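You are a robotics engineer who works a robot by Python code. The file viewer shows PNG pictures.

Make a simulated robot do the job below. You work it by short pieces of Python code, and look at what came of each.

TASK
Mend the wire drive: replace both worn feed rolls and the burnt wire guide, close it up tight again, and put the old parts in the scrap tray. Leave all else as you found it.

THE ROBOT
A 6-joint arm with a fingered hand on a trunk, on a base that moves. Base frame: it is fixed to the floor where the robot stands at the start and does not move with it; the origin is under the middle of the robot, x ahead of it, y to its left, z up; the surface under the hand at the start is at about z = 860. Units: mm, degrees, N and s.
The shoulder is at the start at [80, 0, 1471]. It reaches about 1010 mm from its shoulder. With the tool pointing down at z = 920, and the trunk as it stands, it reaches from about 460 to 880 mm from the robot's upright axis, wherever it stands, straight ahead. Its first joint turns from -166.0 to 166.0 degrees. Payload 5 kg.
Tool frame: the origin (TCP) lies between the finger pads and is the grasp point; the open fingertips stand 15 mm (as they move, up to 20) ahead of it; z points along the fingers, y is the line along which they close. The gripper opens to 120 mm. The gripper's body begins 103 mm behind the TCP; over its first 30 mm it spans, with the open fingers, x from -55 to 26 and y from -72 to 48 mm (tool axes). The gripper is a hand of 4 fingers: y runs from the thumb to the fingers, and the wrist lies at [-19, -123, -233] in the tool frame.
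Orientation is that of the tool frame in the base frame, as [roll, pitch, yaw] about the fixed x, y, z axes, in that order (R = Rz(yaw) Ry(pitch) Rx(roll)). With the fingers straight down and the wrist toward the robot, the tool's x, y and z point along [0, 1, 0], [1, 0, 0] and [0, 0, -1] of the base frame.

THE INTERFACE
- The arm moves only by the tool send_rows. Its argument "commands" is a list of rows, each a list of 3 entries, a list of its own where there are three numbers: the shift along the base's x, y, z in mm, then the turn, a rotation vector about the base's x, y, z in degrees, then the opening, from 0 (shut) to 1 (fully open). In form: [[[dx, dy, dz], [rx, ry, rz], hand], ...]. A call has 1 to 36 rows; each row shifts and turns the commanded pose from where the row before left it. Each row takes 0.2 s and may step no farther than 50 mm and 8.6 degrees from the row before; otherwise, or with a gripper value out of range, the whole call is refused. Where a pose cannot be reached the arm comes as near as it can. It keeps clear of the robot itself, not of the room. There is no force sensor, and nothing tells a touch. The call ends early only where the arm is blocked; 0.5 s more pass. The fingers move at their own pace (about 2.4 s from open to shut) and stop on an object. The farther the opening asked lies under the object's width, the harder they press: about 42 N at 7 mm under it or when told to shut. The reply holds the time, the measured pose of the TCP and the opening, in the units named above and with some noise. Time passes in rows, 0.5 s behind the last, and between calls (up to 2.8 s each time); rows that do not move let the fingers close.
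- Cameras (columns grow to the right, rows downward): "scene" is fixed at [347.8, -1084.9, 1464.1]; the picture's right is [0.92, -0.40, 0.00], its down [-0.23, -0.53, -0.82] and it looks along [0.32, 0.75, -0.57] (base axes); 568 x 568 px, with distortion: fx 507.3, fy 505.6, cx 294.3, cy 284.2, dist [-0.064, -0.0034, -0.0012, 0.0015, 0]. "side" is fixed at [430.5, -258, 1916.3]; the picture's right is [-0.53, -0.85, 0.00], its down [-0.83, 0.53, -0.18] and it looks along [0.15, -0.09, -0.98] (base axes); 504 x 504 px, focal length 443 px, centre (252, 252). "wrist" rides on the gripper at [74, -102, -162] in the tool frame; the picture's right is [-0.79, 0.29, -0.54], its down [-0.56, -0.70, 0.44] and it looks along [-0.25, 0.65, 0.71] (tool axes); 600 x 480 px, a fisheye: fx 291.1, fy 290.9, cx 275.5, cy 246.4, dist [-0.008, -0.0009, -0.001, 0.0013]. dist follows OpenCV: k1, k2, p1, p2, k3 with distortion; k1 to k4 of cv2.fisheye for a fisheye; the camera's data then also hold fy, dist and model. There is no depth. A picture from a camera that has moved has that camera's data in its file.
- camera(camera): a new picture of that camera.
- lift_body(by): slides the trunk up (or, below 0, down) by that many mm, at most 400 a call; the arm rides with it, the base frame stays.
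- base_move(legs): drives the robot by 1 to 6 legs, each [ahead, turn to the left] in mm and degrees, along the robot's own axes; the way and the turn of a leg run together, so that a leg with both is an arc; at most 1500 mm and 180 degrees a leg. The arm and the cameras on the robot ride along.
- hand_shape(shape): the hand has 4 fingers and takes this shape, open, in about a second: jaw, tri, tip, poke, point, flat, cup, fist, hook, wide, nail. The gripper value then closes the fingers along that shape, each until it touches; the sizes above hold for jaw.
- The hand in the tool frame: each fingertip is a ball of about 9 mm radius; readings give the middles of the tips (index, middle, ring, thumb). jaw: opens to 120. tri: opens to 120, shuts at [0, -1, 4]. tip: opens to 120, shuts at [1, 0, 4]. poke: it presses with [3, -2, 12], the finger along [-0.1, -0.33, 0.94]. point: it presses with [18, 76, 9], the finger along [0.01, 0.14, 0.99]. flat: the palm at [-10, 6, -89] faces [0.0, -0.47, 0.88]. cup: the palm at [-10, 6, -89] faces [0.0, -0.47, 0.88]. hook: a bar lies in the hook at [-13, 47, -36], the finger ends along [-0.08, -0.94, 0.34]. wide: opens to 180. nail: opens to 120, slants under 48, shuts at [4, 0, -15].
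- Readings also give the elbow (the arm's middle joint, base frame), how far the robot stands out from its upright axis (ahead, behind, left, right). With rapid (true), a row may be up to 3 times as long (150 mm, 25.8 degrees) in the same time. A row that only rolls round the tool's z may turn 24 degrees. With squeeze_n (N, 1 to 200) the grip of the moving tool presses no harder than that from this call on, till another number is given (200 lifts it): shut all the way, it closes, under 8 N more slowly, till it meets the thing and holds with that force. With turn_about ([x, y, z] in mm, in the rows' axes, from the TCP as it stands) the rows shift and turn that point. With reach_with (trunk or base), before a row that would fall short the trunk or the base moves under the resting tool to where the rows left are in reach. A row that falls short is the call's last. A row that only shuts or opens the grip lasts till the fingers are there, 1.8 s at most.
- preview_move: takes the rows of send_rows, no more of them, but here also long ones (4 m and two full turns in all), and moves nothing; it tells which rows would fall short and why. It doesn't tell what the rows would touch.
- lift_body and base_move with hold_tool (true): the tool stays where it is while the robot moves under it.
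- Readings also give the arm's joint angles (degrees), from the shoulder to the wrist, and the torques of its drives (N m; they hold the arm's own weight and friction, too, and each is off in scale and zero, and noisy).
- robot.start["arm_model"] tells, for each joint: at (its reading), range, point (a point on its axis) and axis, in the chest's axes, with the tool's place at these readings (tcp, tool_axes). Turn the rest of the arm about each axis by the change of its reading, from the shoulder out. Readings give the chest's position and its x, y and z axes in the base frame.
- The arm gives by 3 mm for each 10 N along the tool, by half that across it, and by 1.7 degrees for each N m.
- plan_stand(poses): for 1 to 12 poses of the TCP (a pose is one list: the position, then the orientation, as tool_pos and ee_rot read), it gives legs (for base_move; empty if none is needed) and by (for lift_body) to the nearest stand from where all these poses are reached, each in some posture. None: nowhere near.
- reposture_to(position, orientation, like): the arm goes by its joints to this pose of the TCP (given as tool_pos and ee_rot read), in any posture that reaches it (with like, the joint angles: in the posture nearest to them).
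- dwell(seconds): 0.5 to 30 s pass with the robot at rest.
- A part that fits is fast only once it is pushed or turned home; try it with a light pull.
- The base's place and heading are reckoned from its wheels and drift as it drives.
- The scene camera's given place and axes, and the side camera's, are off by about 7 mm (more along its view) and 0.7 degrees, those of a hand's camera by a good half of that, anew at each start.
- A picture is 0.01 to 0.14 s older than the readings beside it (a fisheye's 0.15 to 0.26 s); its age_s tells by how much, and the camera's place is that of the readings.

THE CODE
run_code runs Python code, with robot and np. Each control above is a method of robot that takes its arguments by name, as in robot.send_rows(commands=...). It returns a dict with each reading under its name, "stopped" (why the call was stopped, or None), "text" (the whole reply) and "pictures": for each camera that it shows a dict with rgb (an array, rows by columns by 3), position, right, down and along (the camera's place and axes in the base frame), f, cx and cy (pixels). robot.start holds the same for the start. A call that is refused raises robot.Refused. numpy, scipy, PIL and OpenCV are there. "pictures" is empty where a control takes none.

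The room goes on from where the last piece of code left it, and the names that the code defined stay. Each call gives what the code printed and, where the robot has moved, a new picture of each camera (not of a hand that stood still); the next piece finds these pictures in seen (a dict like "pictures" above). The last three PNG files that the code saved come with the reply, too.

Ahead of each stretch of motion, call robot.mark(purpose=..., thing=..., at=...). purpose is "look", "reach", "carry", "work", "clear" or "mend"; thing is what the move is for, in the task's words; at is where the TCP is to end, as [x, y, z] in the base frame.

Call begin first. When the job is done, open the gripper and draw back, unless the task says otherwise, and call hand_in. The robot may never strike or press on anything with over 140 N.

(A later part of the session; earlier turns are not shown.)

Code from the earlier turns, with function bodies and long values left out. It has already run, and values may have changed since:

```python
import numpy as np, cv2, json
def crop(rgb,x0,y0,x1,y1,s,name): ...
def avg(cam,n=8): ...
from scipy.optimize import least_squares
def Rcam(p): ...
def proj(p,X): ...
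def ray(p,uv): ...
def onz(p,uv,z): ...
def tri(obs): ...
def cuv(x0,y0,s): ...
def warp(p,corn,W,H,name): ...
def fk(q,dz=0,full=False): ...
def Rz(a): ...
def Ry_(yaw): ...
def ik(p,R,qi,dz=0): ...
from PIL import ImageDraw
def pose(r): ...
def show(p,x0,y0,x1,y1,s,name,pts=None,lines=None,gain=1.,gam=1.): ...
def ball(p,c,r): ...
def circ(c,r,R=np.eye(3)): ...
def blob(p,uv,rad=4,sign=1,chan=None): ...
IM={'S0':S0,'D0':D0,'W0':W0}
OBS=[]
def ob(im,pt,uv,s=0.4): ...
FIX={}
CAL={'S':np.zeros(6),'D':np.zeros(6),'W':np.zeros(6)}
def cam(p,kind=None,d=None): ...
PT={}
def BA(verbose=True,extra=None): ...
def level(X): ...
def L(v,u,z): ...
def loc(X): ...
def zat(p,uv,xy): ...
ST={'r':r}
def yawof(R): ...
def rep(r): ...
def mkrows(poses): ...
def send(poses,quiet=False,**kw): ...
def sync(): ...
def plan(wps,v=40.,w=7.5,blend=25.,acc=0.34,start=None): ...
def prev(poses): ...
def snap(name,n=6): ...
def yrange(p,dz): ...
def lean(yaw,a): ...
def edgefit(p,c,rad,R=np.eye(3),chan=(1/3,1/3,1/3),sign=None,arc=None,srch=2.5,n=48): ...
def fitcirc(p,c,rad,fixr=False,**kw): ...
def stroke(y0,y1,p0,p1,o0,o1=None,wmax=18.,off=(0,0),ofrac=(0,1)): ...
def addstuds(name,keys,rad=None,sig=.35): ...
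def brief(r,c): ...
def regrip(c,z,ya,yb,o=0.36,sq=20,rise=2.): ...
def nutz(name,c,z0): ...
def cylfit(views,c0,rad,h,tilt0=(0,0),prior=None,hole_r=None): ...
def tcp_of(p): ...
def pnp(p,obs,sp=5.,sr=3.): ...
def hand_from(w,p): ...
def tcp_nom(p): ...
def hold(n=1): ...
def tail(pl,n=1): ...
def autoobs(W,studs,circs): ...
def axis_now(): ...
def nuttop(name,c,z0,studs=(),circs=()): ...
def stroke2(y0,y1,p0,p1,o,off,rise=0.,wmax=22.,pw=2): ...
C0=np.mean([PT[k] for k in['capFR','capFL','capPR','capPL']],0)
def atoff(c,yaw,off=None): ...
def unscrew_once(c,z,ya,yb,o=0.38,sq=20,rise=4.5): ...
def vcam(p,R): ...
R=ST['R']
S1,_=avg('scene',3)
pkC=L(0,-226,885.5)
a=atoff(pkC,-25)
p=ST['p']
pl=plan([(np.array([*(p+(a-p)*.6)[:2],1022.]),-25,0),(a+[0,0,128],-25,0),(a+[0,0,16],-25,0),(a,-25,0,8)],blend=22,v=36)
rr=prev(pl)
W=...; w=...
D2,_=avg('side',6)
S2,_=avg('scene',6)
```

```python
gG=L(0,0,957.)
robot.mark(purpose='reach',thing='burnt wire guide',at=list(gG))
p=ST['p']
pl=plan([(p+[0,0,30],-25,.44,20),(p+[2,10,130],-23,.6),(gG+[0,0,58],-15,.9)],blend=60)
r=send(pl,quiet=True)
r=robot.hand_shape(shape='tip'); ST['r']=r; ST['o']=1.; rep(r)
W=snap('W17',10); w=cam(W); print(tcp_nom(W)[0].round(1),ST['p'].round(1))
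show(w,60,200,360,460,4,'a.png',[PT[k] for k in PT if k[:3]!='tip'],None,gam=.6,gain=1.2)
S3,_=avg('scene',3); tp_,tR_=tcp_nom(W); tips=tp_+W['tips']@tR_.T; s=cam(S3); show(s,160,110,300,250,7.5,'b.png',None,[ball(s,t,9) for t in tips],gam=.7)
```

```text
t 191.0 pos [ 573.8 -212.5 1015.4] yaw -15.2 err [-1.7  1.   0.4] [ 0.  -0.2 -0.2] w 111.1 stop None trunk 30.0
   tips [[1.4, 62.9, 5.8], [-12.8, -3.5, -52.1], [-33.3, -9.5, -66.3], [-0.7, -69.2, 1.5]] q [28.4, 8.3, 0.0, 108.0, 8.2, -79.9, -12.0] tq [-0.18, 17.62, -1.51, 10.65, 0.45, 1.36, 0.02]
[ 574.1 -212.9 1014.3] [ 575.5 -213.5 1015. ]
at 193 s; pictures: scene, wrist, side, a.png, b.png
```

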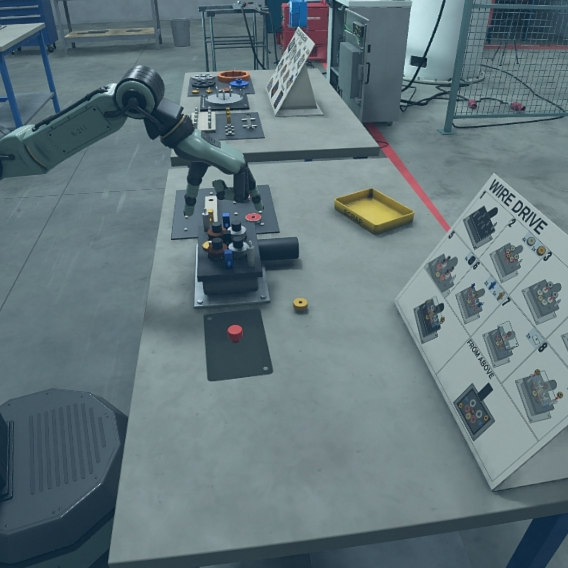

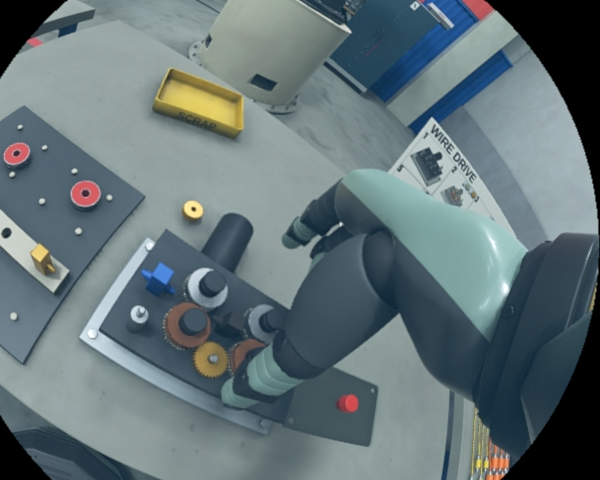

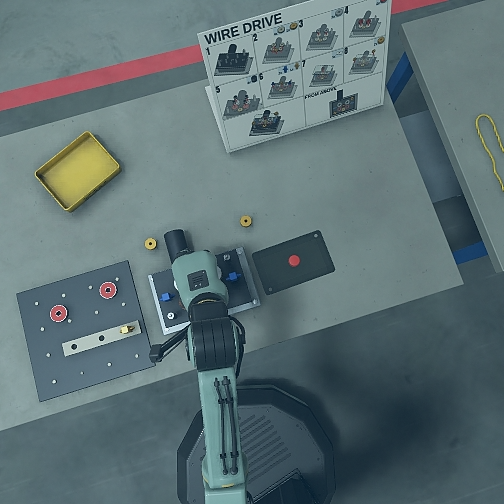

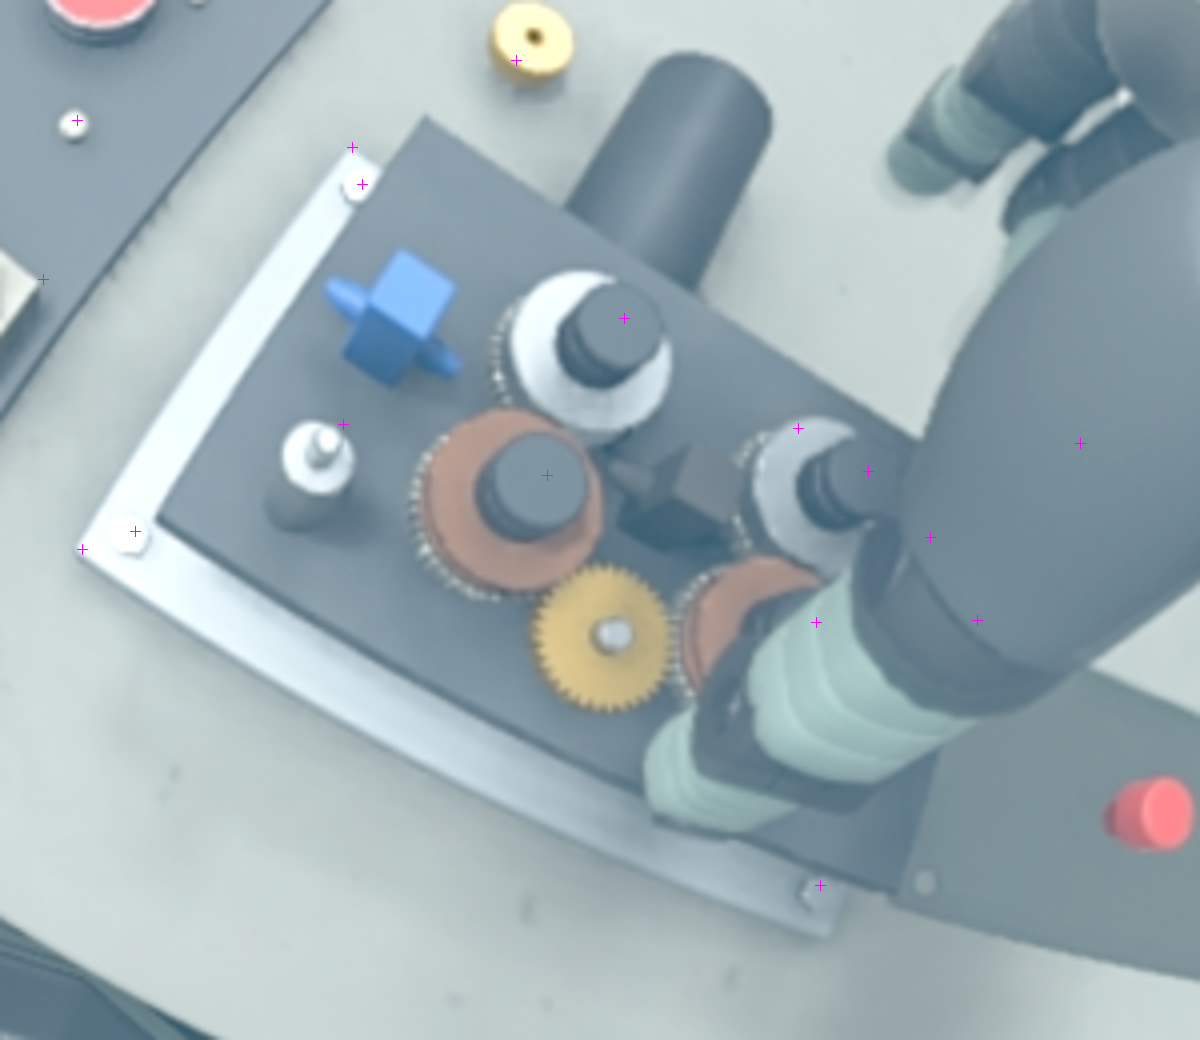

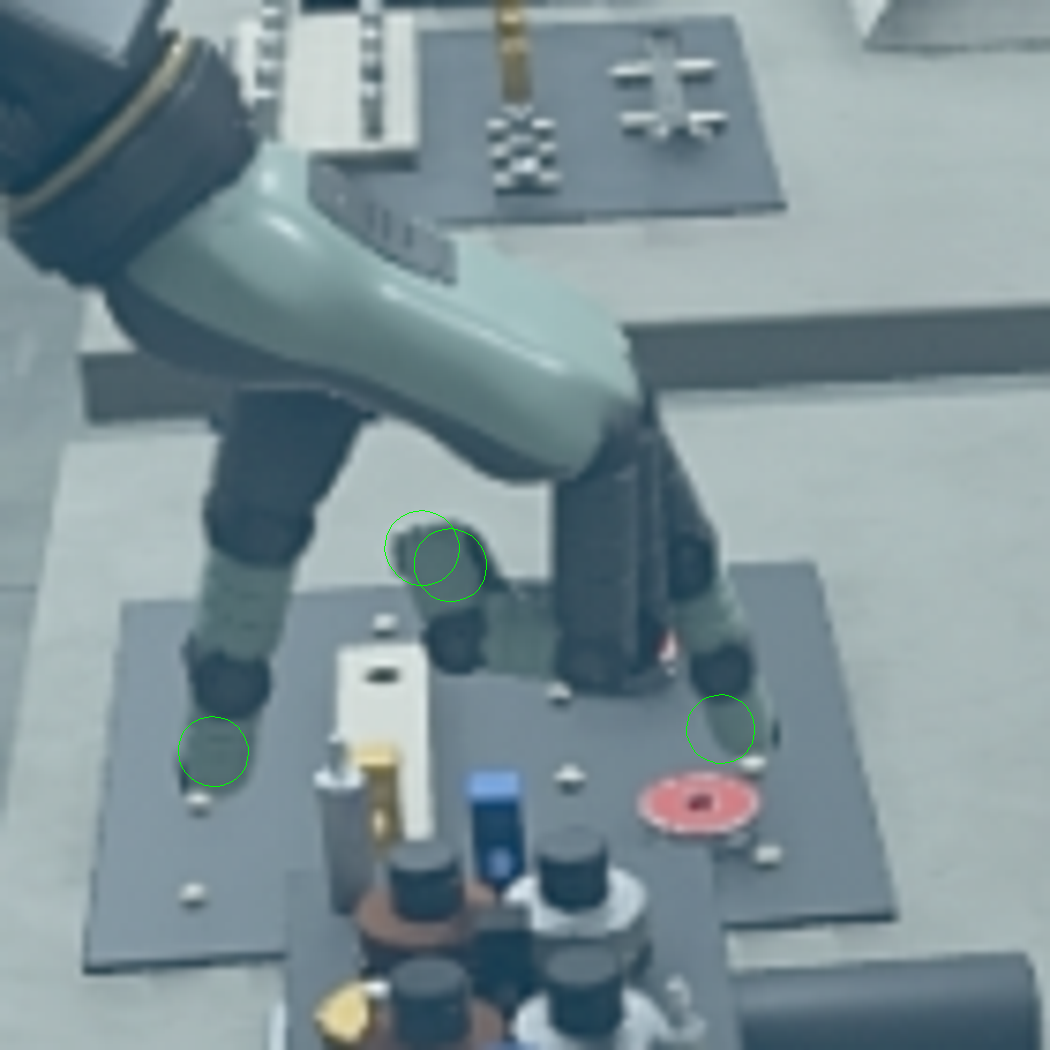

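```python
def onplane(p,uv,o,n):
    d=ray(p,uv); return p['position']+d*((o-p['position'])@n)/(d@n)
c_=cuv(160,110,7.5)
for nm,uv,x in [('ringPIP',(590,665),-33),('ringPIPbottom',(590,697),-33),('midPIP',(640,660),-14),('ringDIP',(455,640),-33),('idxDIP',(720,672),2),('idxPIP',(685,565),5),('thIP',(228,682),0),('thMCP',(258,525),0),('thtip',(215,755),0),('idxtip',(735,725),1)]:
    X=onplane(s,c_(*uv),tp_+x*tR_[:,0],tR_[:,0]); print(nm,((X-tp_)@tR_).round(0))
# ---- edge model of the drive
MP=dict(x=C0[0],y=C0[1],a=-15.,v=20.,u=33.3,zr=943.,rr=19.7,zc=960.,rc=9.7,pv=42.5,pu=74.,zp=965.,rp=6.7,bu=76.,zb=958.,hb=6.8,gv=-39.,zs=936.,rs=3.7,zd=922.,dv=60.,du=97.,zq=865.,qv=70.,qu=116.)
def LM(m,v,u,z):
    c,s_=np.cos(np.radians(m['a'])),np.sin(np.radians(m['a'])); v=np.asarray(v,float); u=np.asarray(u,float)
    return np.stack([m['x']+c*v-s_*u,m['y']+s_*v+c*u,z+0*v+0*u],-1)
HAVE=dict(capFL=1,capFR=1,rollFL=1,rollFR=1,guide=1,nutL=0,nutR=0)
def edges(m,have):
    E=[]
    def ci(n,v,u,z,r,k):
        t=np.linspace(0,2*np.pi,k,endpoint=False); E.append((n,LM(m,v+r*np.cos(t),u+r*np.sin(t),z),LM(m,v+r*np.cos(t+.01),u+r*np.sin(t+.01),z)))
    def li(n,a,b,z,k,e=.15):
        t=np.linspace(e,1-e,k); f=lambda t:LM(m,a[0]+(b[0]-a[0])*t,a[1]+(b[1]-a[1])*t,z); E.append((n,f(t),f(t+.002)))
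    def rect(n,v,u,hv,hu,z,k,e=.15):
        cs=[(v-hv,u-hu),(v+hv,u-hu),(v+hv,u+hu),(v-hv,u+hu)]
        for i in range(4): li(n,cs[i],cs[(i+1)%4],z,k,e)
    for sg,S_ in((1,'L'),(-1,'R')):
        ci('P'+S_,m['v'],sg*m['u'],m['zr'],m['rr'],36); ci('cP'+S_,m['v'],sg*m['u'],m['zc'],m['rc'],24)
        if have['capF'+S_]: ci('cF'+S_,-m['v'],sg*m['u'],m['zc'],m['rc'],24)
        if not have['nut'+S_]: ci('post'+S_,-sg*m['pv'],sg*m['pu'],m['zp'],m['rp'],20)
        rect('blue'+S_,0,sg*m['bu'],m['hb'],m['hb'],m['zb'],5,.2)
    ci('pin',m['gv'],0,m['zs'],m['rs'],12)
    rect('deck',0,0,m['dv'],m['du'],m['zd'],16,.05); rect('plate',0,0,m['qv'],m['qu'],m['zq'],14,.06)
    return E
def solids(m,have):
    S_=[]
    for sg,n in((1,'L'),(-1,'R')):
        S_+=[('c',m['v'],sg*m['u'],20,922,943),('c',m['v'],sg*m['u'],10,943,960),('c',-sg*m['pv'],sg*m['pu'],7,922,965),('c',-sg*m['pv'],sg*m['pu'],3,965,977),('b',0,sg*76,7,7,922,958),('b',0,sg*76,3,19,932,940)]
        S_.append(('c',-m['v'],sg*m['u'],20,922,943 if have['rollF'+n] else 930)); S_.append(('c',-m['v'],sg*m['u'],10 if have['capF'+n] else 5,930,960))
        if have['nut'+n]: S_.append(('c',-sg*m['pv'],sg*m['pu'],14,970,991))
    if have['guide']: S_.append(('b',0,0,7,7,922,958))
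    S_+=[('b',0,0,m['dv'],m['du'],912,922),('b',0,0,52,88,865,912),('b',95,15,45,22,870,915)]
    return S_
def visible(m,have,X,o):
    c,s_=np.cos(np.radians(m['a'])),np.sin(np.radians(m['a'])); d=o-X; d/=np.linalg.norm(d,axis=1)[:,None]
    Q=X[:,None]+d[:,None]*np.r_[np.arange(2,60,1.),np.arange(60,140,3.)][None,:,None]
    v=(Q[...,0]-m['x'])*c+(Q[...,1]-m['y'])*s_; u=-(Q[...,0]-m['x'])*s_+(Q[...,1]-m['y'])*c; z=Q[...,2]; hit=np.zeros(z.shape,bool)
    for S_ in solids(m,have):
        if S_[0]=='c': hit|=(np.hypot(v-S_[1],u-S_[2])<S_[3]+1)&(z>S_[4])&(z<S_[5])
        else: hit|=(abs(v-S_[1])<S_[3]+1)&(abs(u-S_[2])<S_[4]+1)&(z>S_[5])&(z<S_[6])
    return ~hit.any(1)
def handmask(W,extra=0):
    M=np.zeros((480,600),np.uint8); w=cam(W); tp_,tR_=tcp_nom(W); T=proj(w,tp_+W['tips']@tR_.T)
    cv2.fillPoly(M,[np.int32([[335,175],[365,162],[460,200],[600,225],[600,480],[500,470],[460,405],[400,325],[345,370],[300,378],[278,350],[285,300],[275,240],[295,200]])],1)
    for a,b,r_ in((T[0],(300,220),26),(T[1],(320,250),22),(T[3],(300,350),30)): cv2.line(M,tuple(np.int32(a)),b,1,2*r_)
    if extra: cv2.circle(M,(268,308),extra,1,-1)
    yy,xx=np.mgrid[:480,:600]; M[np.hypot(xx-275.5,yy-246.4)>312]=1; M[:5]=1; M[-5:]=1; M[:,:5]=1; M[:,-5:]=1
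    return M
def findedges(W,w,m,have,srch,mask):
    E=edges(m,have); X=np.concatenate([e[1] for e in E]); X2=np.concatenate([e[2] for e in E])
    a=proj(w,X); t=proj(w,X2)-a; t/=np.linalg.norm(t,axis=1)[:,None]; n=np.stack([t[:,1],-t[:,0]],1)
    H,Wd=W['rgb'].shape[:2]; ok=(a[:,0]>4)&(a[:,0]<Wd-5)&(a[:,1]>4)&(a[:,1]<H-5)&visible(m,have,X,w['position'])&((X-w['position'])@w['along']>0)
    if mask is not None: ok[ok]&=mask[a[ok,1].round().astype(int),a[ok,0].round().astype(int)]==0
    s_=np.arange(-srch-1,srch+1.01,.125); img=np.sqrt(W['rgb'].astype(np.float32)/255)*255; V=0
    for o in(-.8,0,.8):
        xy=(a[:,None]+s_[None,:,None]*n[:,None]+o*t[:,None]).astype(np.float32); V=V+cv2.remap(img,xy[...,0],xy[...,1],cv2.INTER_CUBIC)/3
    dv=np.linalg.norm(V[:,8:]-V[:,:-8],axis=2); sm=s_[4:-4]; k=dv.argmax(1); pk=dv.max(1)
    ok&=(k>2)&(k<len(sm)-3)&(pk>7)
    ww=np.clip(dv-.7*pk[:,None],0,None)*(np.abs(sm[None]-sm[k][:,None])<1); off=(ww@sm)/np.maximum(ww.sum(1),1e-9)
    return np.where(ok)[0],(a+n*off[:,None])[ok],n[ok]
def track(W,have=None,extra=0,sp=2.,sr=.4,verbose=True,m=None,w0=None):
    have=have or HAVE; m=m or MP; w0=w0 or cam(W); mask=handmask(W,extra); d=np.zeros(6)
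    X=np.concatenate([e[1] for e in edges(m,have)])
    for srch in(4,2.5,1.5):
        idx,uv,n=findedges(W,cam(w0,'W',d),m,have,srch,mask)
        f=lambda d:np.r_[((proj(cam(w0,'W',d),X[idx])-uv)*n).sum(1)/.5,d[:3]/sp*1.5,d[3:]/sr*1.5]
        s_=least_squares(f,d,loss='cauchy',f_scale=srch/2); d=s_.x
    w=cam(w0,'W',d); p,R=hand_from(w,W)
    if verbose: print('   track n',len(idx),'med',np.median(np.abs(s_.fun[:-6])*.5).round(2),'tcp',p.round(2),'yaw',yawof(R).round(2),'nom',tcp_nom(W)[0].round(1))
    return w,p,R,(idx,uv,n)
def showtrack(W,w,box,sc_,name,have=None,E=None,**kw):
    im=show(w,*box,sc_,None,gam=.6,**kw); d=ImageDraw.Draw(im); X=np.concatenate([e[1] for e in edges(MP,have or HAVE)])
    U=proj(w,X if E is None else X[E[0]])
    for u,v in U: u=(u-box[0]+.5)*sc_-.5; v=(v-box[1]+.5)*sc_-.5; d.ellipse([u-1.5,v-1.5,u+1.5,v+1.5],fill=(255,0,255))
    im.save(name)
w,p,R,E=track(IM['W17']); showtrack(IM['W17'],w,(60,200,360,460),4,'a.png')
w,p,R,E=track(IM['W16']); showtrack(IM['W16'],w,(0,30,200,380),3.3,'b.png')
```

```text
ringPIP [-33.  29. -32.]
ringPIPbottom [-33.  29. -23.]
midPIP [-14.  42. -23.]
ringDIP [-33.  -4. -41.]
idxDIP [  2.  63. -11.]
idxPIP [  5.  56. -40.]
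thIP [  0. -63. -18.]
thMCP [ -0. -51. -61.]
thtip [  0. -69.   3.]
idxtip [ 1. 67.  5.]
   track n 191 med 0.4 tcp [ 577.13 -216.03 1008.1 ] yaw -14.98 nom [ 574.1 -212.9 1014.3]
   track n 89 med 0.25 tcp [ 523.57 -433.72  883.08] yaw -24.7 nom [ 521.5 -435.6  885.1]
at 193 s; pictures: a.png, b.png
```

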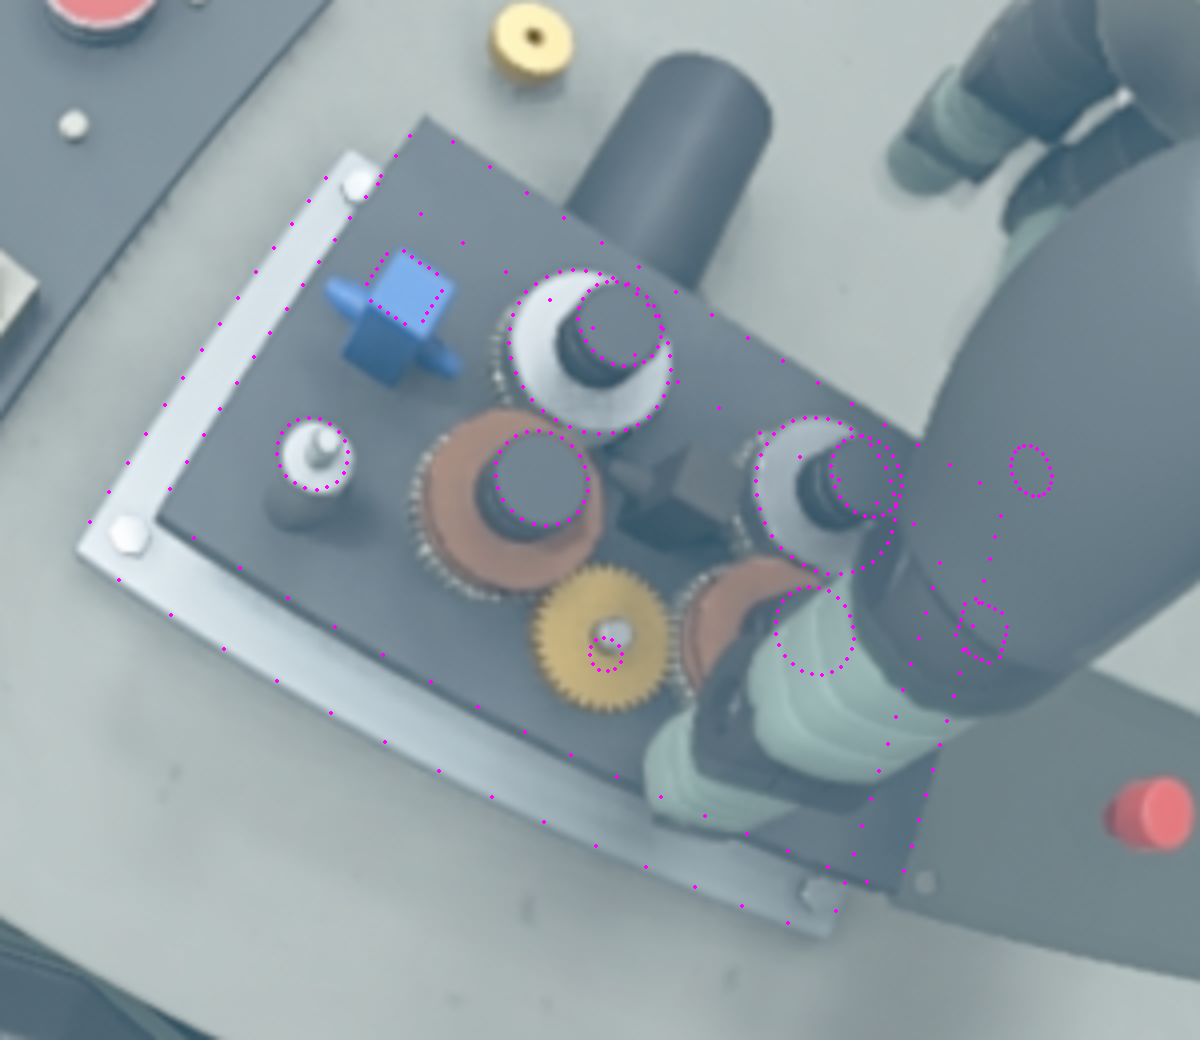

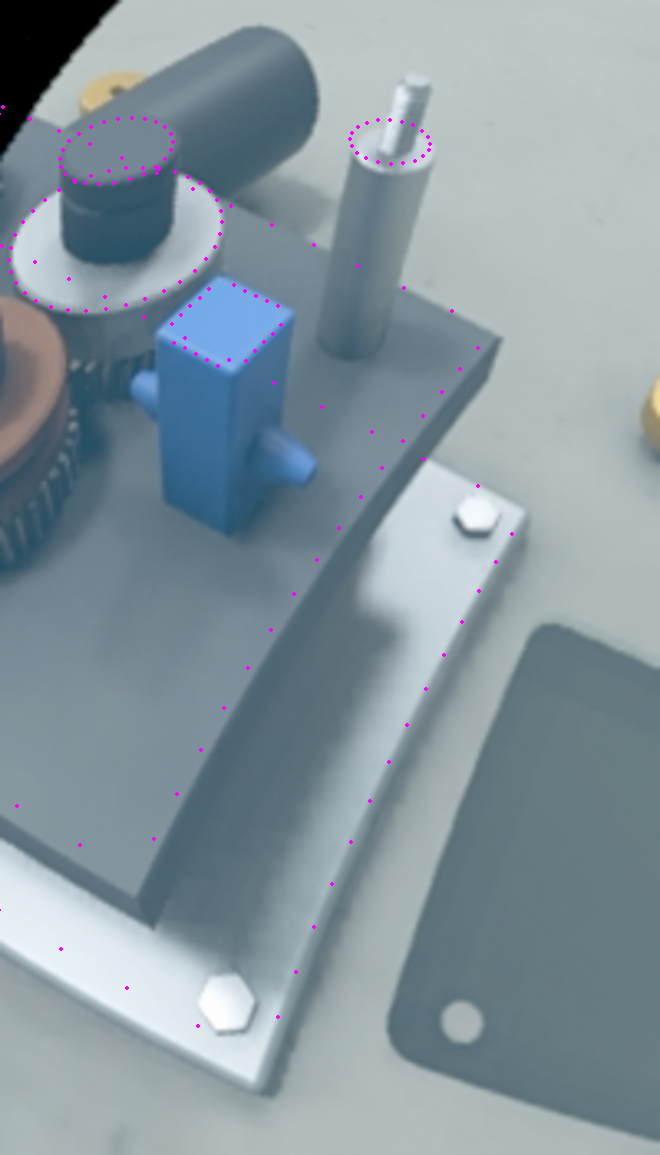

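```python
c17=cuv(60,200,4); c16=cuv(0,30,3.3); cD=cuv(145,240,10); cS=cuv(190,195,12)
w17=cam(IM['W17']); w16=cam(IM['W16']); d2=cam(D2); s2=cam(S2)
for nm,o in dict(deckBL=[(w17,c17(426,116)),(d2,cD(76,350))],deckFL=[(w17,c17(157,518)),(d2,cD(213,874))],deckBR=[(w16,c16(500,339)),(d2,cD(908,92))],deckFR=[(w16,c16(138,895)),(w17,c17(893,888)),(d2,cD(1075,612))],
  plFL=[(w17,c17(78,549)),(d2,cD(195,950))],plFR=[(w16,c16(263,1088)),(w17,c17(828,936)),(d2,cD(1158,652))],plBR=[(w16,c16(526,512)),(d2,cD(975,60))],
  postR=[(w16,c16(391,150)),(d2,cD(818,172)),(s2,cS(730,620))],postL=[(w17,c17(318,457)),(d2,cD(257,757)),(s2,cS(183,224))],studR=[(w16,c16(417,81)),(s2,cS(722,550))],studL=[(w17,c17(328,440)),(s2,cS(178,160))],
  blueL=[(w17,c17(412,293)),(d2,cD(205,565)),(s2,cS(432,236))],blueR=[(w16,c16(226,325)),(d2,cD(880,358)),(s2,cS(458,680))],pin=[(w17,c17(615,633)),(d2,cD(600,625)),(s2,cS(240,562))],black=[(w17,c17(708,480)),(d2,cD(546,462)),(s2,cS(444,448))]).items():
    X,e=tri(o); print(nm,loc(X),e)
```

```text
deckBL [ 61.2  98.4 920.5] [array([0.7, 0.8]), array([-0.5,  0.1])]
deckFL [-59.8 102.1 896.2] [array([-0.2, -0.6]), array([0.2, 0.1])]
deckBR [ 62.9 -99.7 918.1] [array([-0.2, -0. ]), array([ 0., -0.])]
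deckFR [ -62.6 -100.2  918.5] [array([ 2.3, -1.1]), array([0.2, 0.2]), array([-0.3,  0.5])]
plFL [-71.7 121.7 840.2] [array([0.1, 0.3]), array([-0.1, -0. ])]
plFR [ -74.5 -119.4  862.6] [array([-0.4, -2.5]), array([-0.2, -0.2]), array([0.6, 0.5])]
plBR [  77.  -118.3  857.4] [array([0.4, 0.1]), array([-0.1,  0.1])]
postR [ 43.3 -74.3 963.2] [array([ 1., -2.]), array([-0.2,  0.1]), array([-0.3,  0.6])]
postL [-43.4  75.2 963.7] [array([ 0.5, -1. ]), array([0.1, 0.3]), array([-0.1,  0.1])]
studR [ 43.  -74.8 976.7] [array([-0. , -1.7]), array([-0.1,  0.5])]
studL [-43.6  75.2 976.3] [array([ 0.3, -0.9]), array([-0.3,  0.1])]
blueL [1.000e-01 7.630e+01 9.574e+02] [array([ 0.7, -1.1]), array([-0. ,  0.3]), array([-0.1,  0.2])]
blueR [ 2.000e-01 -7.560e+01  9.564e+02] [array([ 1.2, -3.1]), array([-0. ,  0.5]), array([-0. ,  0.6])]
pin [-3.570e+01  3.000e-01  9.373e+02] [array([ 0.8, -0.8]), array([-0.1,  0.4]), array([-0. ,  0.2])]
black [0.000e+00 3.000e-01 9.566e+02] [array([ 0.8, -0.8]), array([-0.2,  0.3]), array([-0.1,  0.3])]
at 193 s; pictures: none, as the robot has not moved
```

```python
MP.update(pv=43.3,pu=75.,zp=963.5,rp=7.,bu=76.,zb=957.,gv=-35.7,zs=937.,zd=919.5,dv=62.,du=100.,zq=864.,qv=74.,qu=119.,zr=942.5)
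H0=dict(HAVE); Hn=dict(HAVE,nutL=1,nutR=1); Hr=dict(HAVE,nutR=1)
VIEWS={'W1':Hn,'W2':Hn,'W3':Hn,'W5':Hn,'W8':Hr,'W10':Hr,'W12':H0,'W13':H0,'W14':H0,'W15':H0,'W16':H0,'W17':H0,'D2':H0,'S2':H0,'W0':Hn}
for nm,keys in dict(W17=['s30','s31','s21','s20','s33','s11','s10'],W13=['s30','s31','s21','s20'],W15=['s30','s31','s21','s20','s33'],W8=['s20','s30','s31'],W5=['s03','s13','s23','s33','s02']).items(): addstuds(nm,keys)
DP={}
def joint(views,iters=(3.5,2.5,1.5,1.5)):
    keys=list(MP); wn=[n for n in views if n[0]=='W']
    pn=[k for k in PT if (k[0]=='s' and k[1].isdigit()) or k in('new1','new2')]
    po=[o for o in OBS if (o[1] in pn or o[1] in FIX) and (o[0] in views or o[0] in('S0','D0','D1'))]
    by={}
    for o in po: by.setdefault(o[0],[]).append(o)
    masks={n:handmask(dict(IM[n],tips=IM[n].get('tips',np.array(robot.start['fingertips']))),32) if n[0]=='W' else None for n in views}
    x=np.r_[CAL['S'],CAL['D'],CAL['W'],np.ravel([DP.get(n,np.zeros(6)) for n in wn]),[MP[k] for k in keys],np.ravel([PT[k] for k in pn])]
    m0=np.array([MP[k] for k in keys])
    def unpack(x):
        i=18+6*len(wn); return {'S':x[:6],'D':x[6:12],'W':x[12:18]},dict(zip(wn,x[18:i].reshape(-1,6))),dict(zip(keys,x[i:i+len(keys)])),dict(zip(pn,x[i+len(keys):].reshape(-1,3)))
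    cm=lambda n,C,E:cam(IM[n],n[0],C[n[0]]+E.get(n,0))
    for srch in iters:
        C,E,m,X=unpack(x); ED={n:findedges(IM[n],cm(n,C,E),m,h,srch if n[0]=='W' else min(srch,1.5),masks[n]) for n,h in views.items()}
        def f(x):
            C,E,m,X=unpack(x); X.update(FIX)
            r=[C['S']/[5,5,8,.5,.5,.5],C['D']/[5,5,8,.5,.5,.5],C['W']/[2.5,2.5,4,.3,.3,.3],(np.array(list(E.values()))/[.9,.9,.9,.15,.15,.15]).ravel(),(np.array([m[k] for k in keys])-m0)/3]
            z=np.array([X[k][2] for k in pn if k[0]=='s']); r.append((z-z.mean())/.2); cache={}
            for n in set(views)|set(by):
                w=cm(n,C,E)
                if n in views:
                    key=tuple(views[n].values())
                    if key not in cache: cache[key]=np.concatenate([e[1] for e in edges(m,views[n])])
                    idx,uv,nn=ED[n]; e=((proj(w,cache[key][idx])-uv)*nn).sum(1)/.35; r.append(np.sign(e)*np.sqrt(np.log1p((e/srch*1.5)**2))*srch/1.5*.5)
                if n in by: e=((proj(w,[X[o[1]] for o in by[n]])-np.array([o[2] for o in by[n]]))/np.array([o[3] for o in by[n]])[:,None]).ravel(); r.append(np.sign(e)*np.sqrt(4*np.log1p(e**2/4)))
            return np.concatenate(r)
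        s_=least_squares(f,x,x_scale='jac',max_nfev=8); x=s_.x; print(srch,round(s_.cost,1),len(s_.fun))
    C,E,m,X=unpack(x); CAL.update(C); DP.update(E); MP.update(m); PT.update(X)
    for k in CAL: print(k,CAL[k].round(2))
    print({k:round(float(v),2) for k,v in MP.items()})
    for n in E: print(n,E[n].round(2),len(ED[n][0]))
import time; t0=time.time(); joint(VIEWS); print(time.time()-t0)
w,p,R,E=track(IM['W17']); showtrack(IM['W17'],w,(60,200,360,460),4,'a.png',E=E)
w,p,R,E=track(IM['W16']); showtrack(IM['W16'],w,(0,30,200,380),3.3,'b.png',E=E)
```

```text
s30 [-0.9  0.5]; s31 [-1.1  0.6]; s21 [-0.8  0.6]; s20 [-0.7  0.4]; s33 [-0.9  0.6]; s11 [-0.6  0.3]; s10 [-1.   0.5]; 
s30 [-0.5 -0.9]; s31 [-0.7 -0.8]; s21 [-0.6 -0.8]; s20 [-0.6 -0.7]; 
s30 [-0.5 -1.7]; s31 [-0.7 -1.6]; s21 [-0.5 -1.6]; s20 [-0.1 -1.6]; s33 [-1.1 -1.4]; 
s20 [ 0.4 -1.5]; s30 [-0.1 -1.6]; s31 [-0.5 -1.6]; 
s03 [-0.5 -0. ]; s13 [-0.3  0.2]; s23 [-0.2 -0. ]; s33 [-0.4  0. ]; s02 [-0.4 -0. ]; 
3.5 463.0 2223
2.5 301.5 2215
1.5 185.4 2443
1.5 199.6 2577
S [ 2.09  1.05 -4.45  0.56 -0.    0.35]
D [-2.46 -2.57  1.84  0.1  -0.11 -0.  ]
W [ 0.82  0.67 -4.61  0.38 -0.34 -0.18]
{'x': 575.6, 'y': -213.2, 'a': -15.16, 'v': 20.39, 'u': 33.96, 'zr': 941.92, 'rr': 19.7, 'zc': 959.85, 'rc': 10.1, 'pv': 43.07, 'pu': 74.89, 'zp': 963.74, 'rp': 6.76, 'bu': 76.08, 'zb': 957.62, 'hb': 7.25, 'gv': -35.95, 'zs': 937.08, 'rs': 3.65, 'zd': 921.37, 'dv': 62.28, 'du': 99.71, 'zq': 864.19, 'qv': 73.59, 'qu': 118.55}
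W1 [ 0.11  0.35 -1.23  0.09  0.04 -0.06] 154
W2 [-0.33  0.63 -0.36  0.02  0.07 -0.09] 161
W3 [-0.56 -0.36  0.46 -0.02 -0.13  0.01] 141
W5 [ 0.04 -0.59  0.07  0.04 -0.08  0.06] 143
W8 [ 0.23  1.05 -0.19 -0.04  0.08  0.07] 50
W10 [-0.62  0.01  0.11  0.07 -0.1  -0.07] 106
W12 [-0.17 -0.55  1.24 -0.08 -0.04 -0.04] 44
W13 [-0.09  0.92  0.02  0.01  0.02 -0.03] 177
W14 [ 0.39 -0.07  0.25 -0.02  0.   -0.01] 190
W15 [-0.18  1.11  0.    0.09  0.02  0.07] 192
W16 [ 0.46 -1.52 -0.85 -0.03 -0.06 -0.  ] 109
W17 [ 0.77 -0.61  0.32 -0.05  0.08  0.02] 182
W0 [ 0.07 -0.28 -0.08  0.02  0.02  0.02] 57
90.90574359893799
   track n 213 med 0.18 tcp [ 575.03 -213.27 1014.72] yaw -15.03 nom [ 574.1 -212.9 1014.3]
   track n 108 med 0.17 tcp [ 522.57 -435.47  887.04] yaw -24.82 nom [ 521.5 -435.6  885.1]
at 193 s; pictures: a.png, b.png
```

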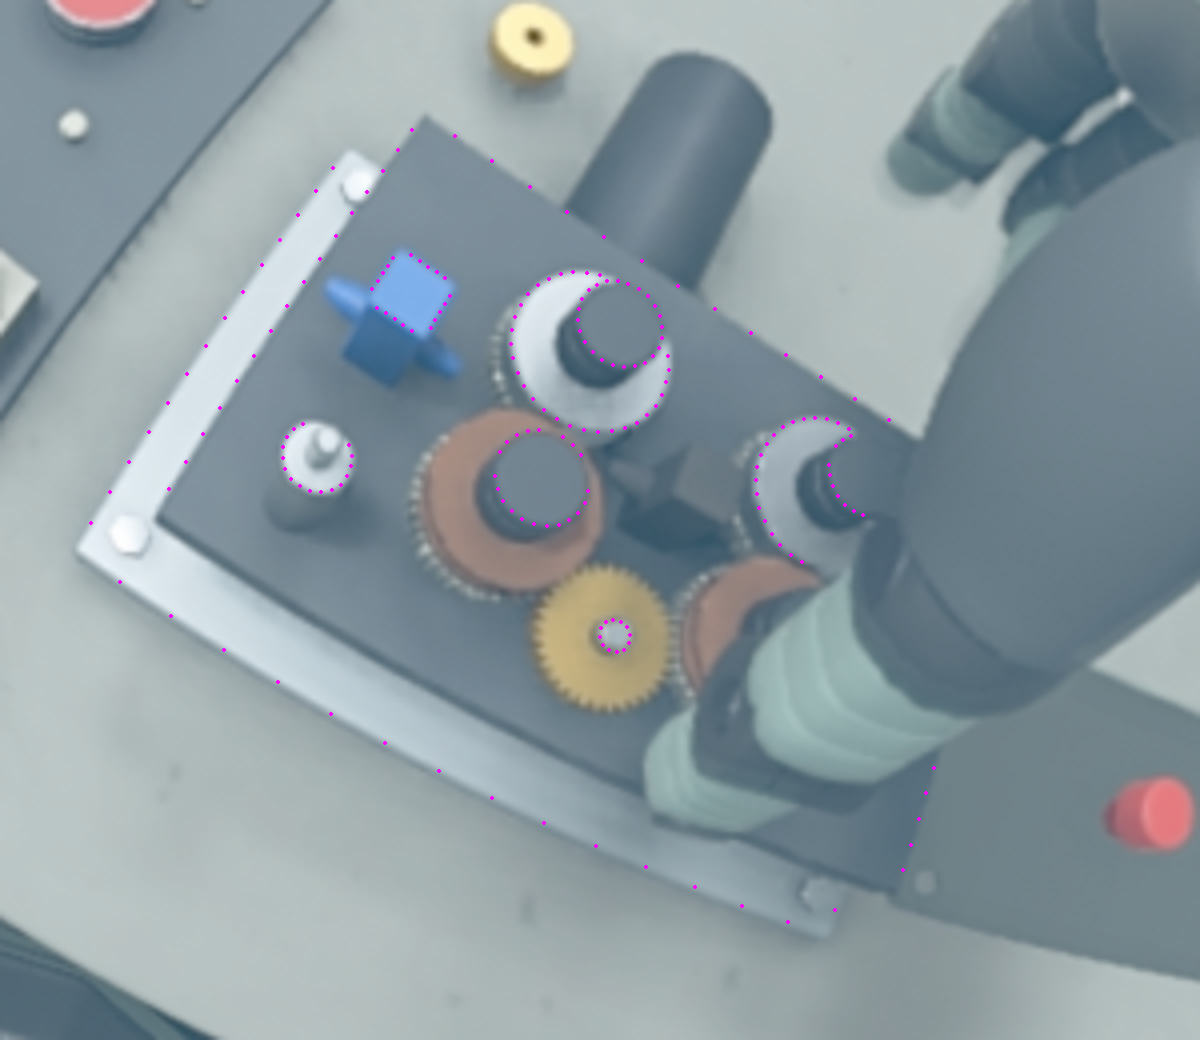

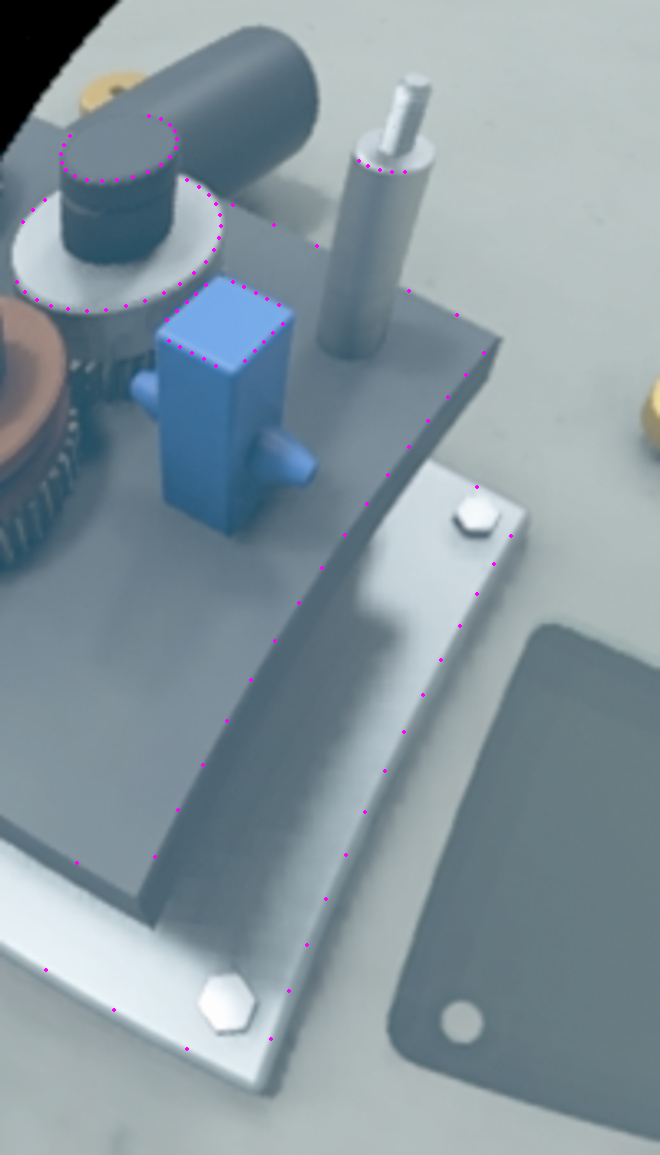

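```python
def L(v,u,z): return LM(MP,v,u,z)
def loc(X):
    d=np.array(X,float)[:2]-[MP['x'],MP['y']]; c,s_=np.cos(np.radians(MP['a'])),np.sin(np.radians(MP['a'])); return np.array([d[0]*c+d[1]*s_,-d[0]*s_+d[1]*c,X[2]]).round(2)
YA=MP['a']; OFF=(0.5,-1.5); gG=L(0,0,953.5); a=atoff(gG,YA)
pl=plan([(a+[0,0,20],YA,.24,10),(a,YA,.24,8)],v=10)
pl=[(p,R,.24) for p,R,o in pl]
r=send(tail(pl,1)); W=snap('W18',8); w,p,R,E=track(W); print(ST['p'].round(1))
tips=p+W['tips']@R.T
def box(c,h,z0,z1,yaw=None):
    R_=Rz(MP['a'] if yaw is None else yaw); q=np.array([[h,h,0],[h,-h,0],[-h,-h,0],[-h,h,0],[h,h,0]])@R_.T+[c[0],c[1],0]; return [q+[0,0,z0],q+[0,0,z1]]
show(w,190,210,370,390,6,'a.png',None,box(gG,7.2,921.4,957.6)+[ball(w,t,9) for t in tips[[0,3]]],gam=.55,gain=1.3)
S3,_=avg('scene',3); s=cam(S3); show(s,180,165,280,275,10,'b.png',None,[ball(s,t,9) for t in tips],gam=.6,gain=1.2)
```

```text
t 197.7 pos [ 575.6 -214.6  953.3] yaw -15.2 err [-1.3 -0.5 -0.2] [ 0.  -0.2 -0. ] w 26.6 stop None trunk 30.0
   tips [[1.3, 22.9, 4.9], [-11.6, -4.1, -54.5], [-33.0, -7.8, -66.1], [0.2, -26.0, 3.7]] q [28.4, 6.5, 0.0, 99.7, 8.6, -69.9, -13.6] tq [-0.16, 17.76, -0.69, 11.04, 0.48, 1.34, -0.08]
   track n 163 med 0.22 tcp [ 576.87 -214.66  953.9 ] yaw -15.01 nom [ 577.9 -214.   953.3]
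[ 576.9 -214.1  953.5]
at 198 s; pictures: scene, wrist, side, a.png, b.png
```

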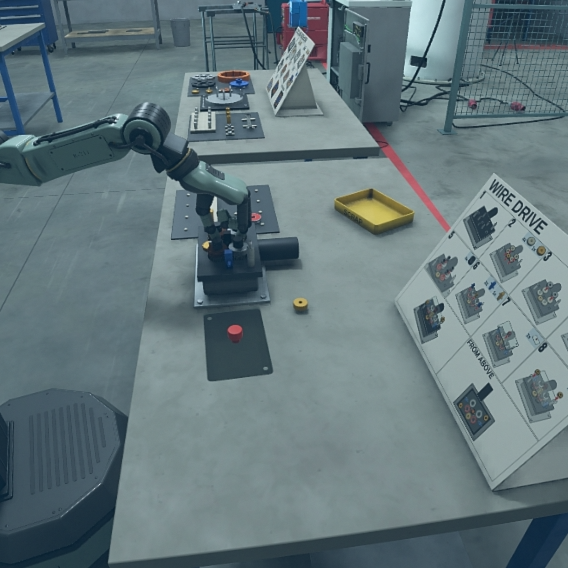

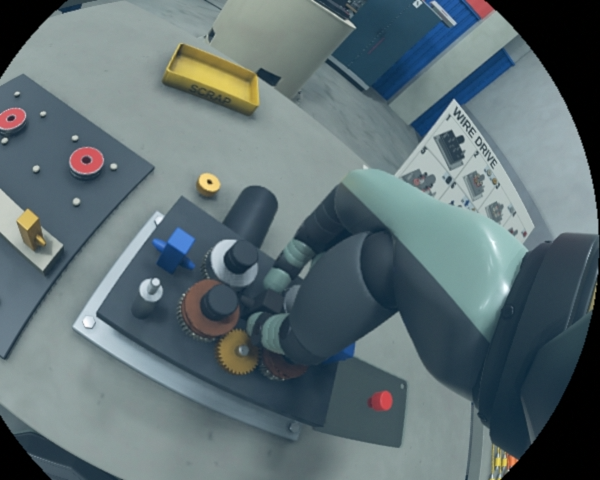

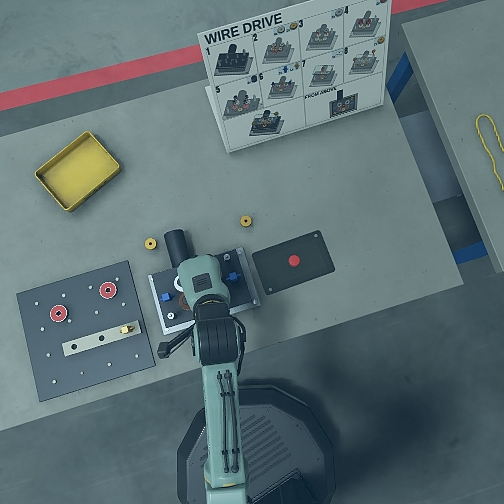

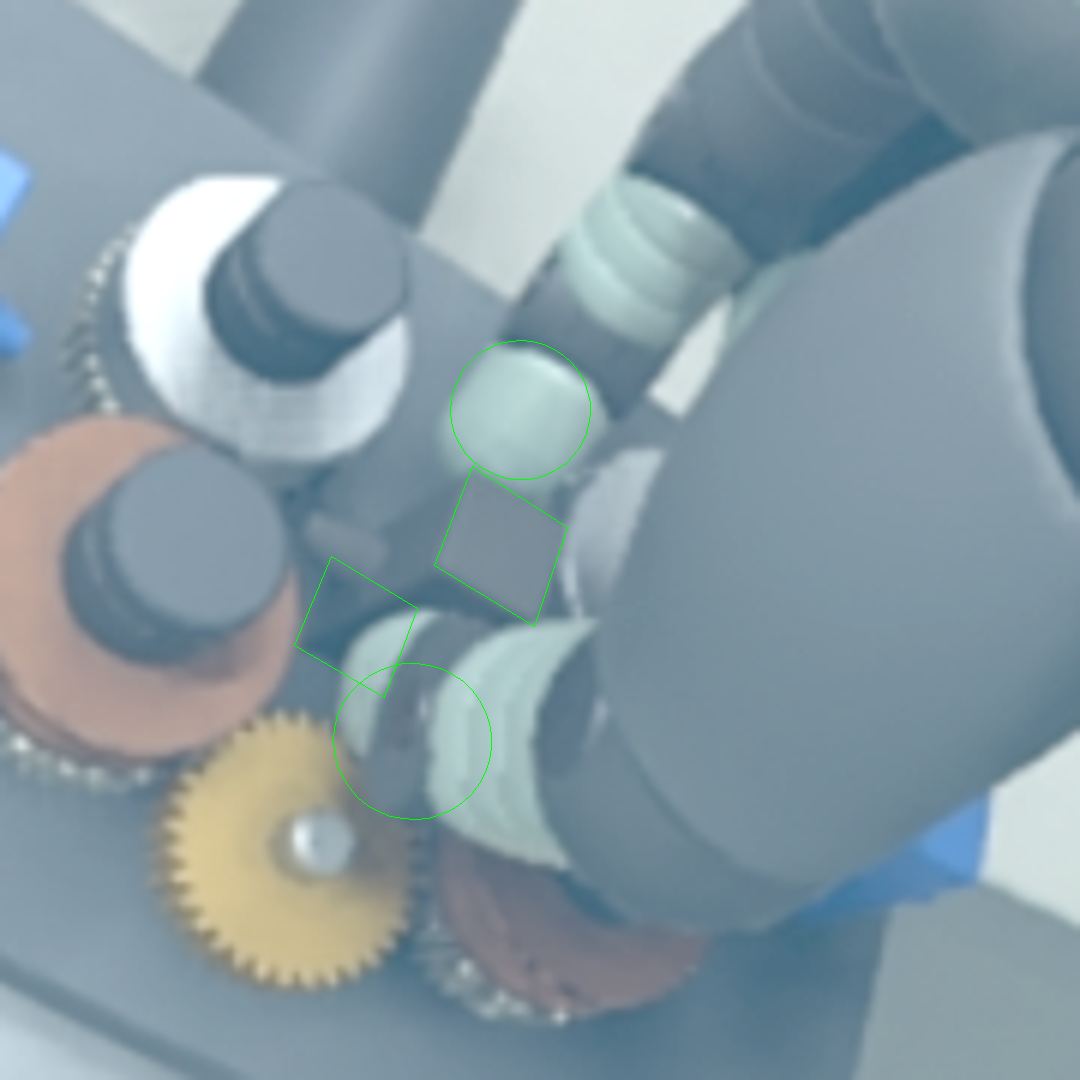

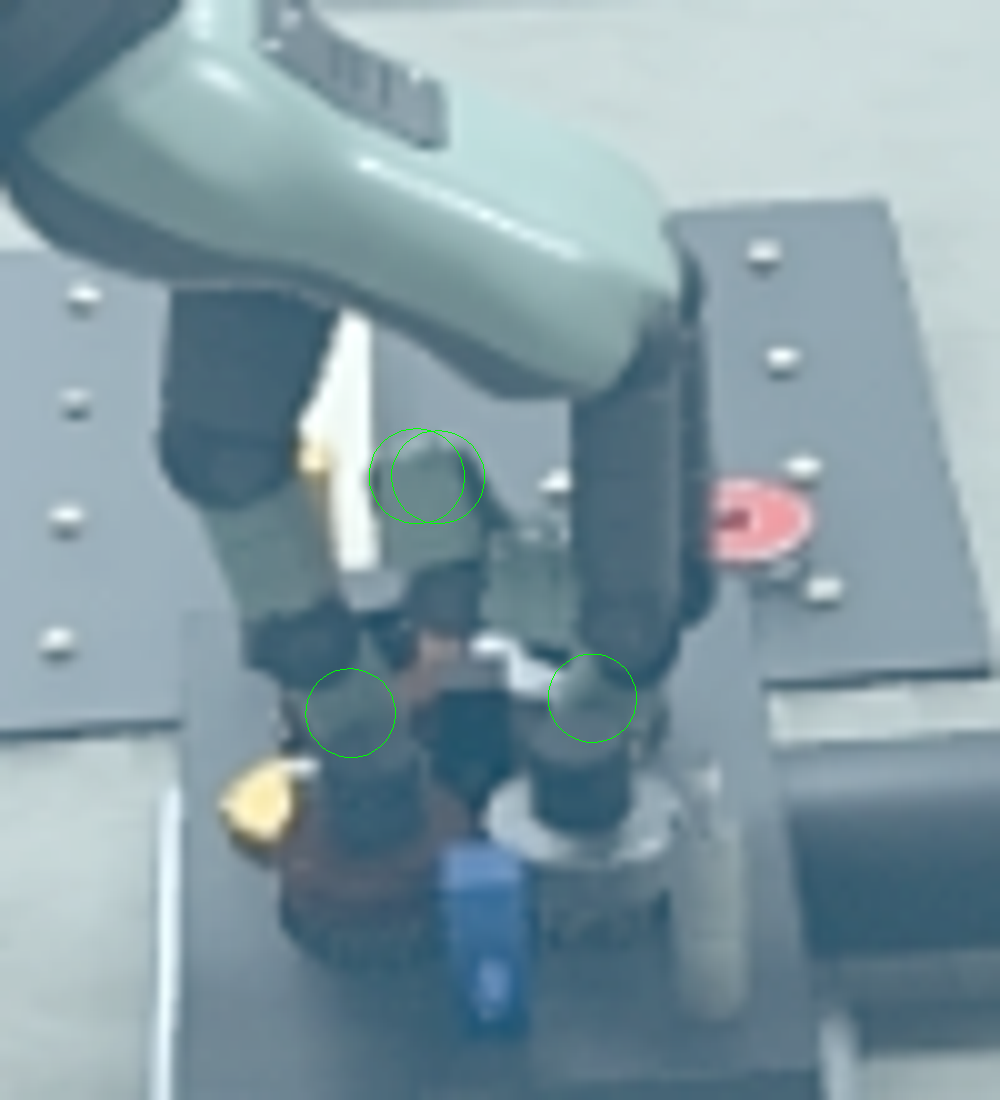

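```python
a=ST['p'].copy(); R=ST['R']
robot.mark(purpose='work',thing='burnt wire guide: pull out',at=list(a+[0,0,45]))
r=send([(a,R,0.),(a,R,0.),(a,R,0.)],squeeze_n=30); W=snap('W19',6); w,p,R_,E=track(W)
show(w,190,210,370,390,6,'b.png',None,box(gG,7.2,921.4,957.6),gam=.55,gain=1.3)
r=send(tail(plan([(a+[0,0,10],R,0)],v=3))); W=snap('W20',6); w,p,R_,E=track(W); print(ST['p'].round(1))
dz=p[2]-953.9
show(w,190,210,370,390,6,'a.png',None,box(gG,7.2,921.4+dz,957.6+dz),gam=.55,gain=1.3)
```

```text
t 199.4 pos [ 575.1 -214.5  953.1] yaw -15.3 err [-1.8 -0.4 -0.4] [ 0.1 -0.1 -0.1] w 10.0 stop None trunk 30.0
   tips [[1.9, 12.7, 4.4], [-10.7, -3.9, -63.5], [-33.3, -8.7, -71.9], [-0.1, -13.5, 3.0]] q [28.4, 6.5, 0.0, 99.7, 8.6, -69.9, -13.5] tq [-0.68, 19.07, -1.45, 11.8, 0.71, 1.75, -0.02]
   track n 179 med 0.21 tcp [ 576.37 -214.64  953.64] yaw -15.11 nom [ 577.4 -214.   953. ]
t 201.2 pos [ 575.5 -213.6  962.2] yaw -15.2 err [-1.4  0.5 -1.3] [ 0.1 -0.1 -0. ] w 9.9 stop None trunk 30.0
   tips [[1.9, 12.7, 4.4], [-10.7, -3.2, -69.1], [-32.4, -6.8, -76.5], [-0.1, -13.5, 3.0]] q [28.4, 6.8, 0.0, 100.8, 8.5, -71.3, -13.3] tq [-0.6, 19.86, -1.54, 11.7, 0.66, 1.94, -0.06]
   track n 185 med 0.2 tcp [ 576.75 -214.34  961.91] yaw -15.06 nom [ 577.3 -214.4  961.3]
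[ 576.9 -214.1  963.5]
at 201 s; pictures: scene, wrist, side, b.png, a.png
```

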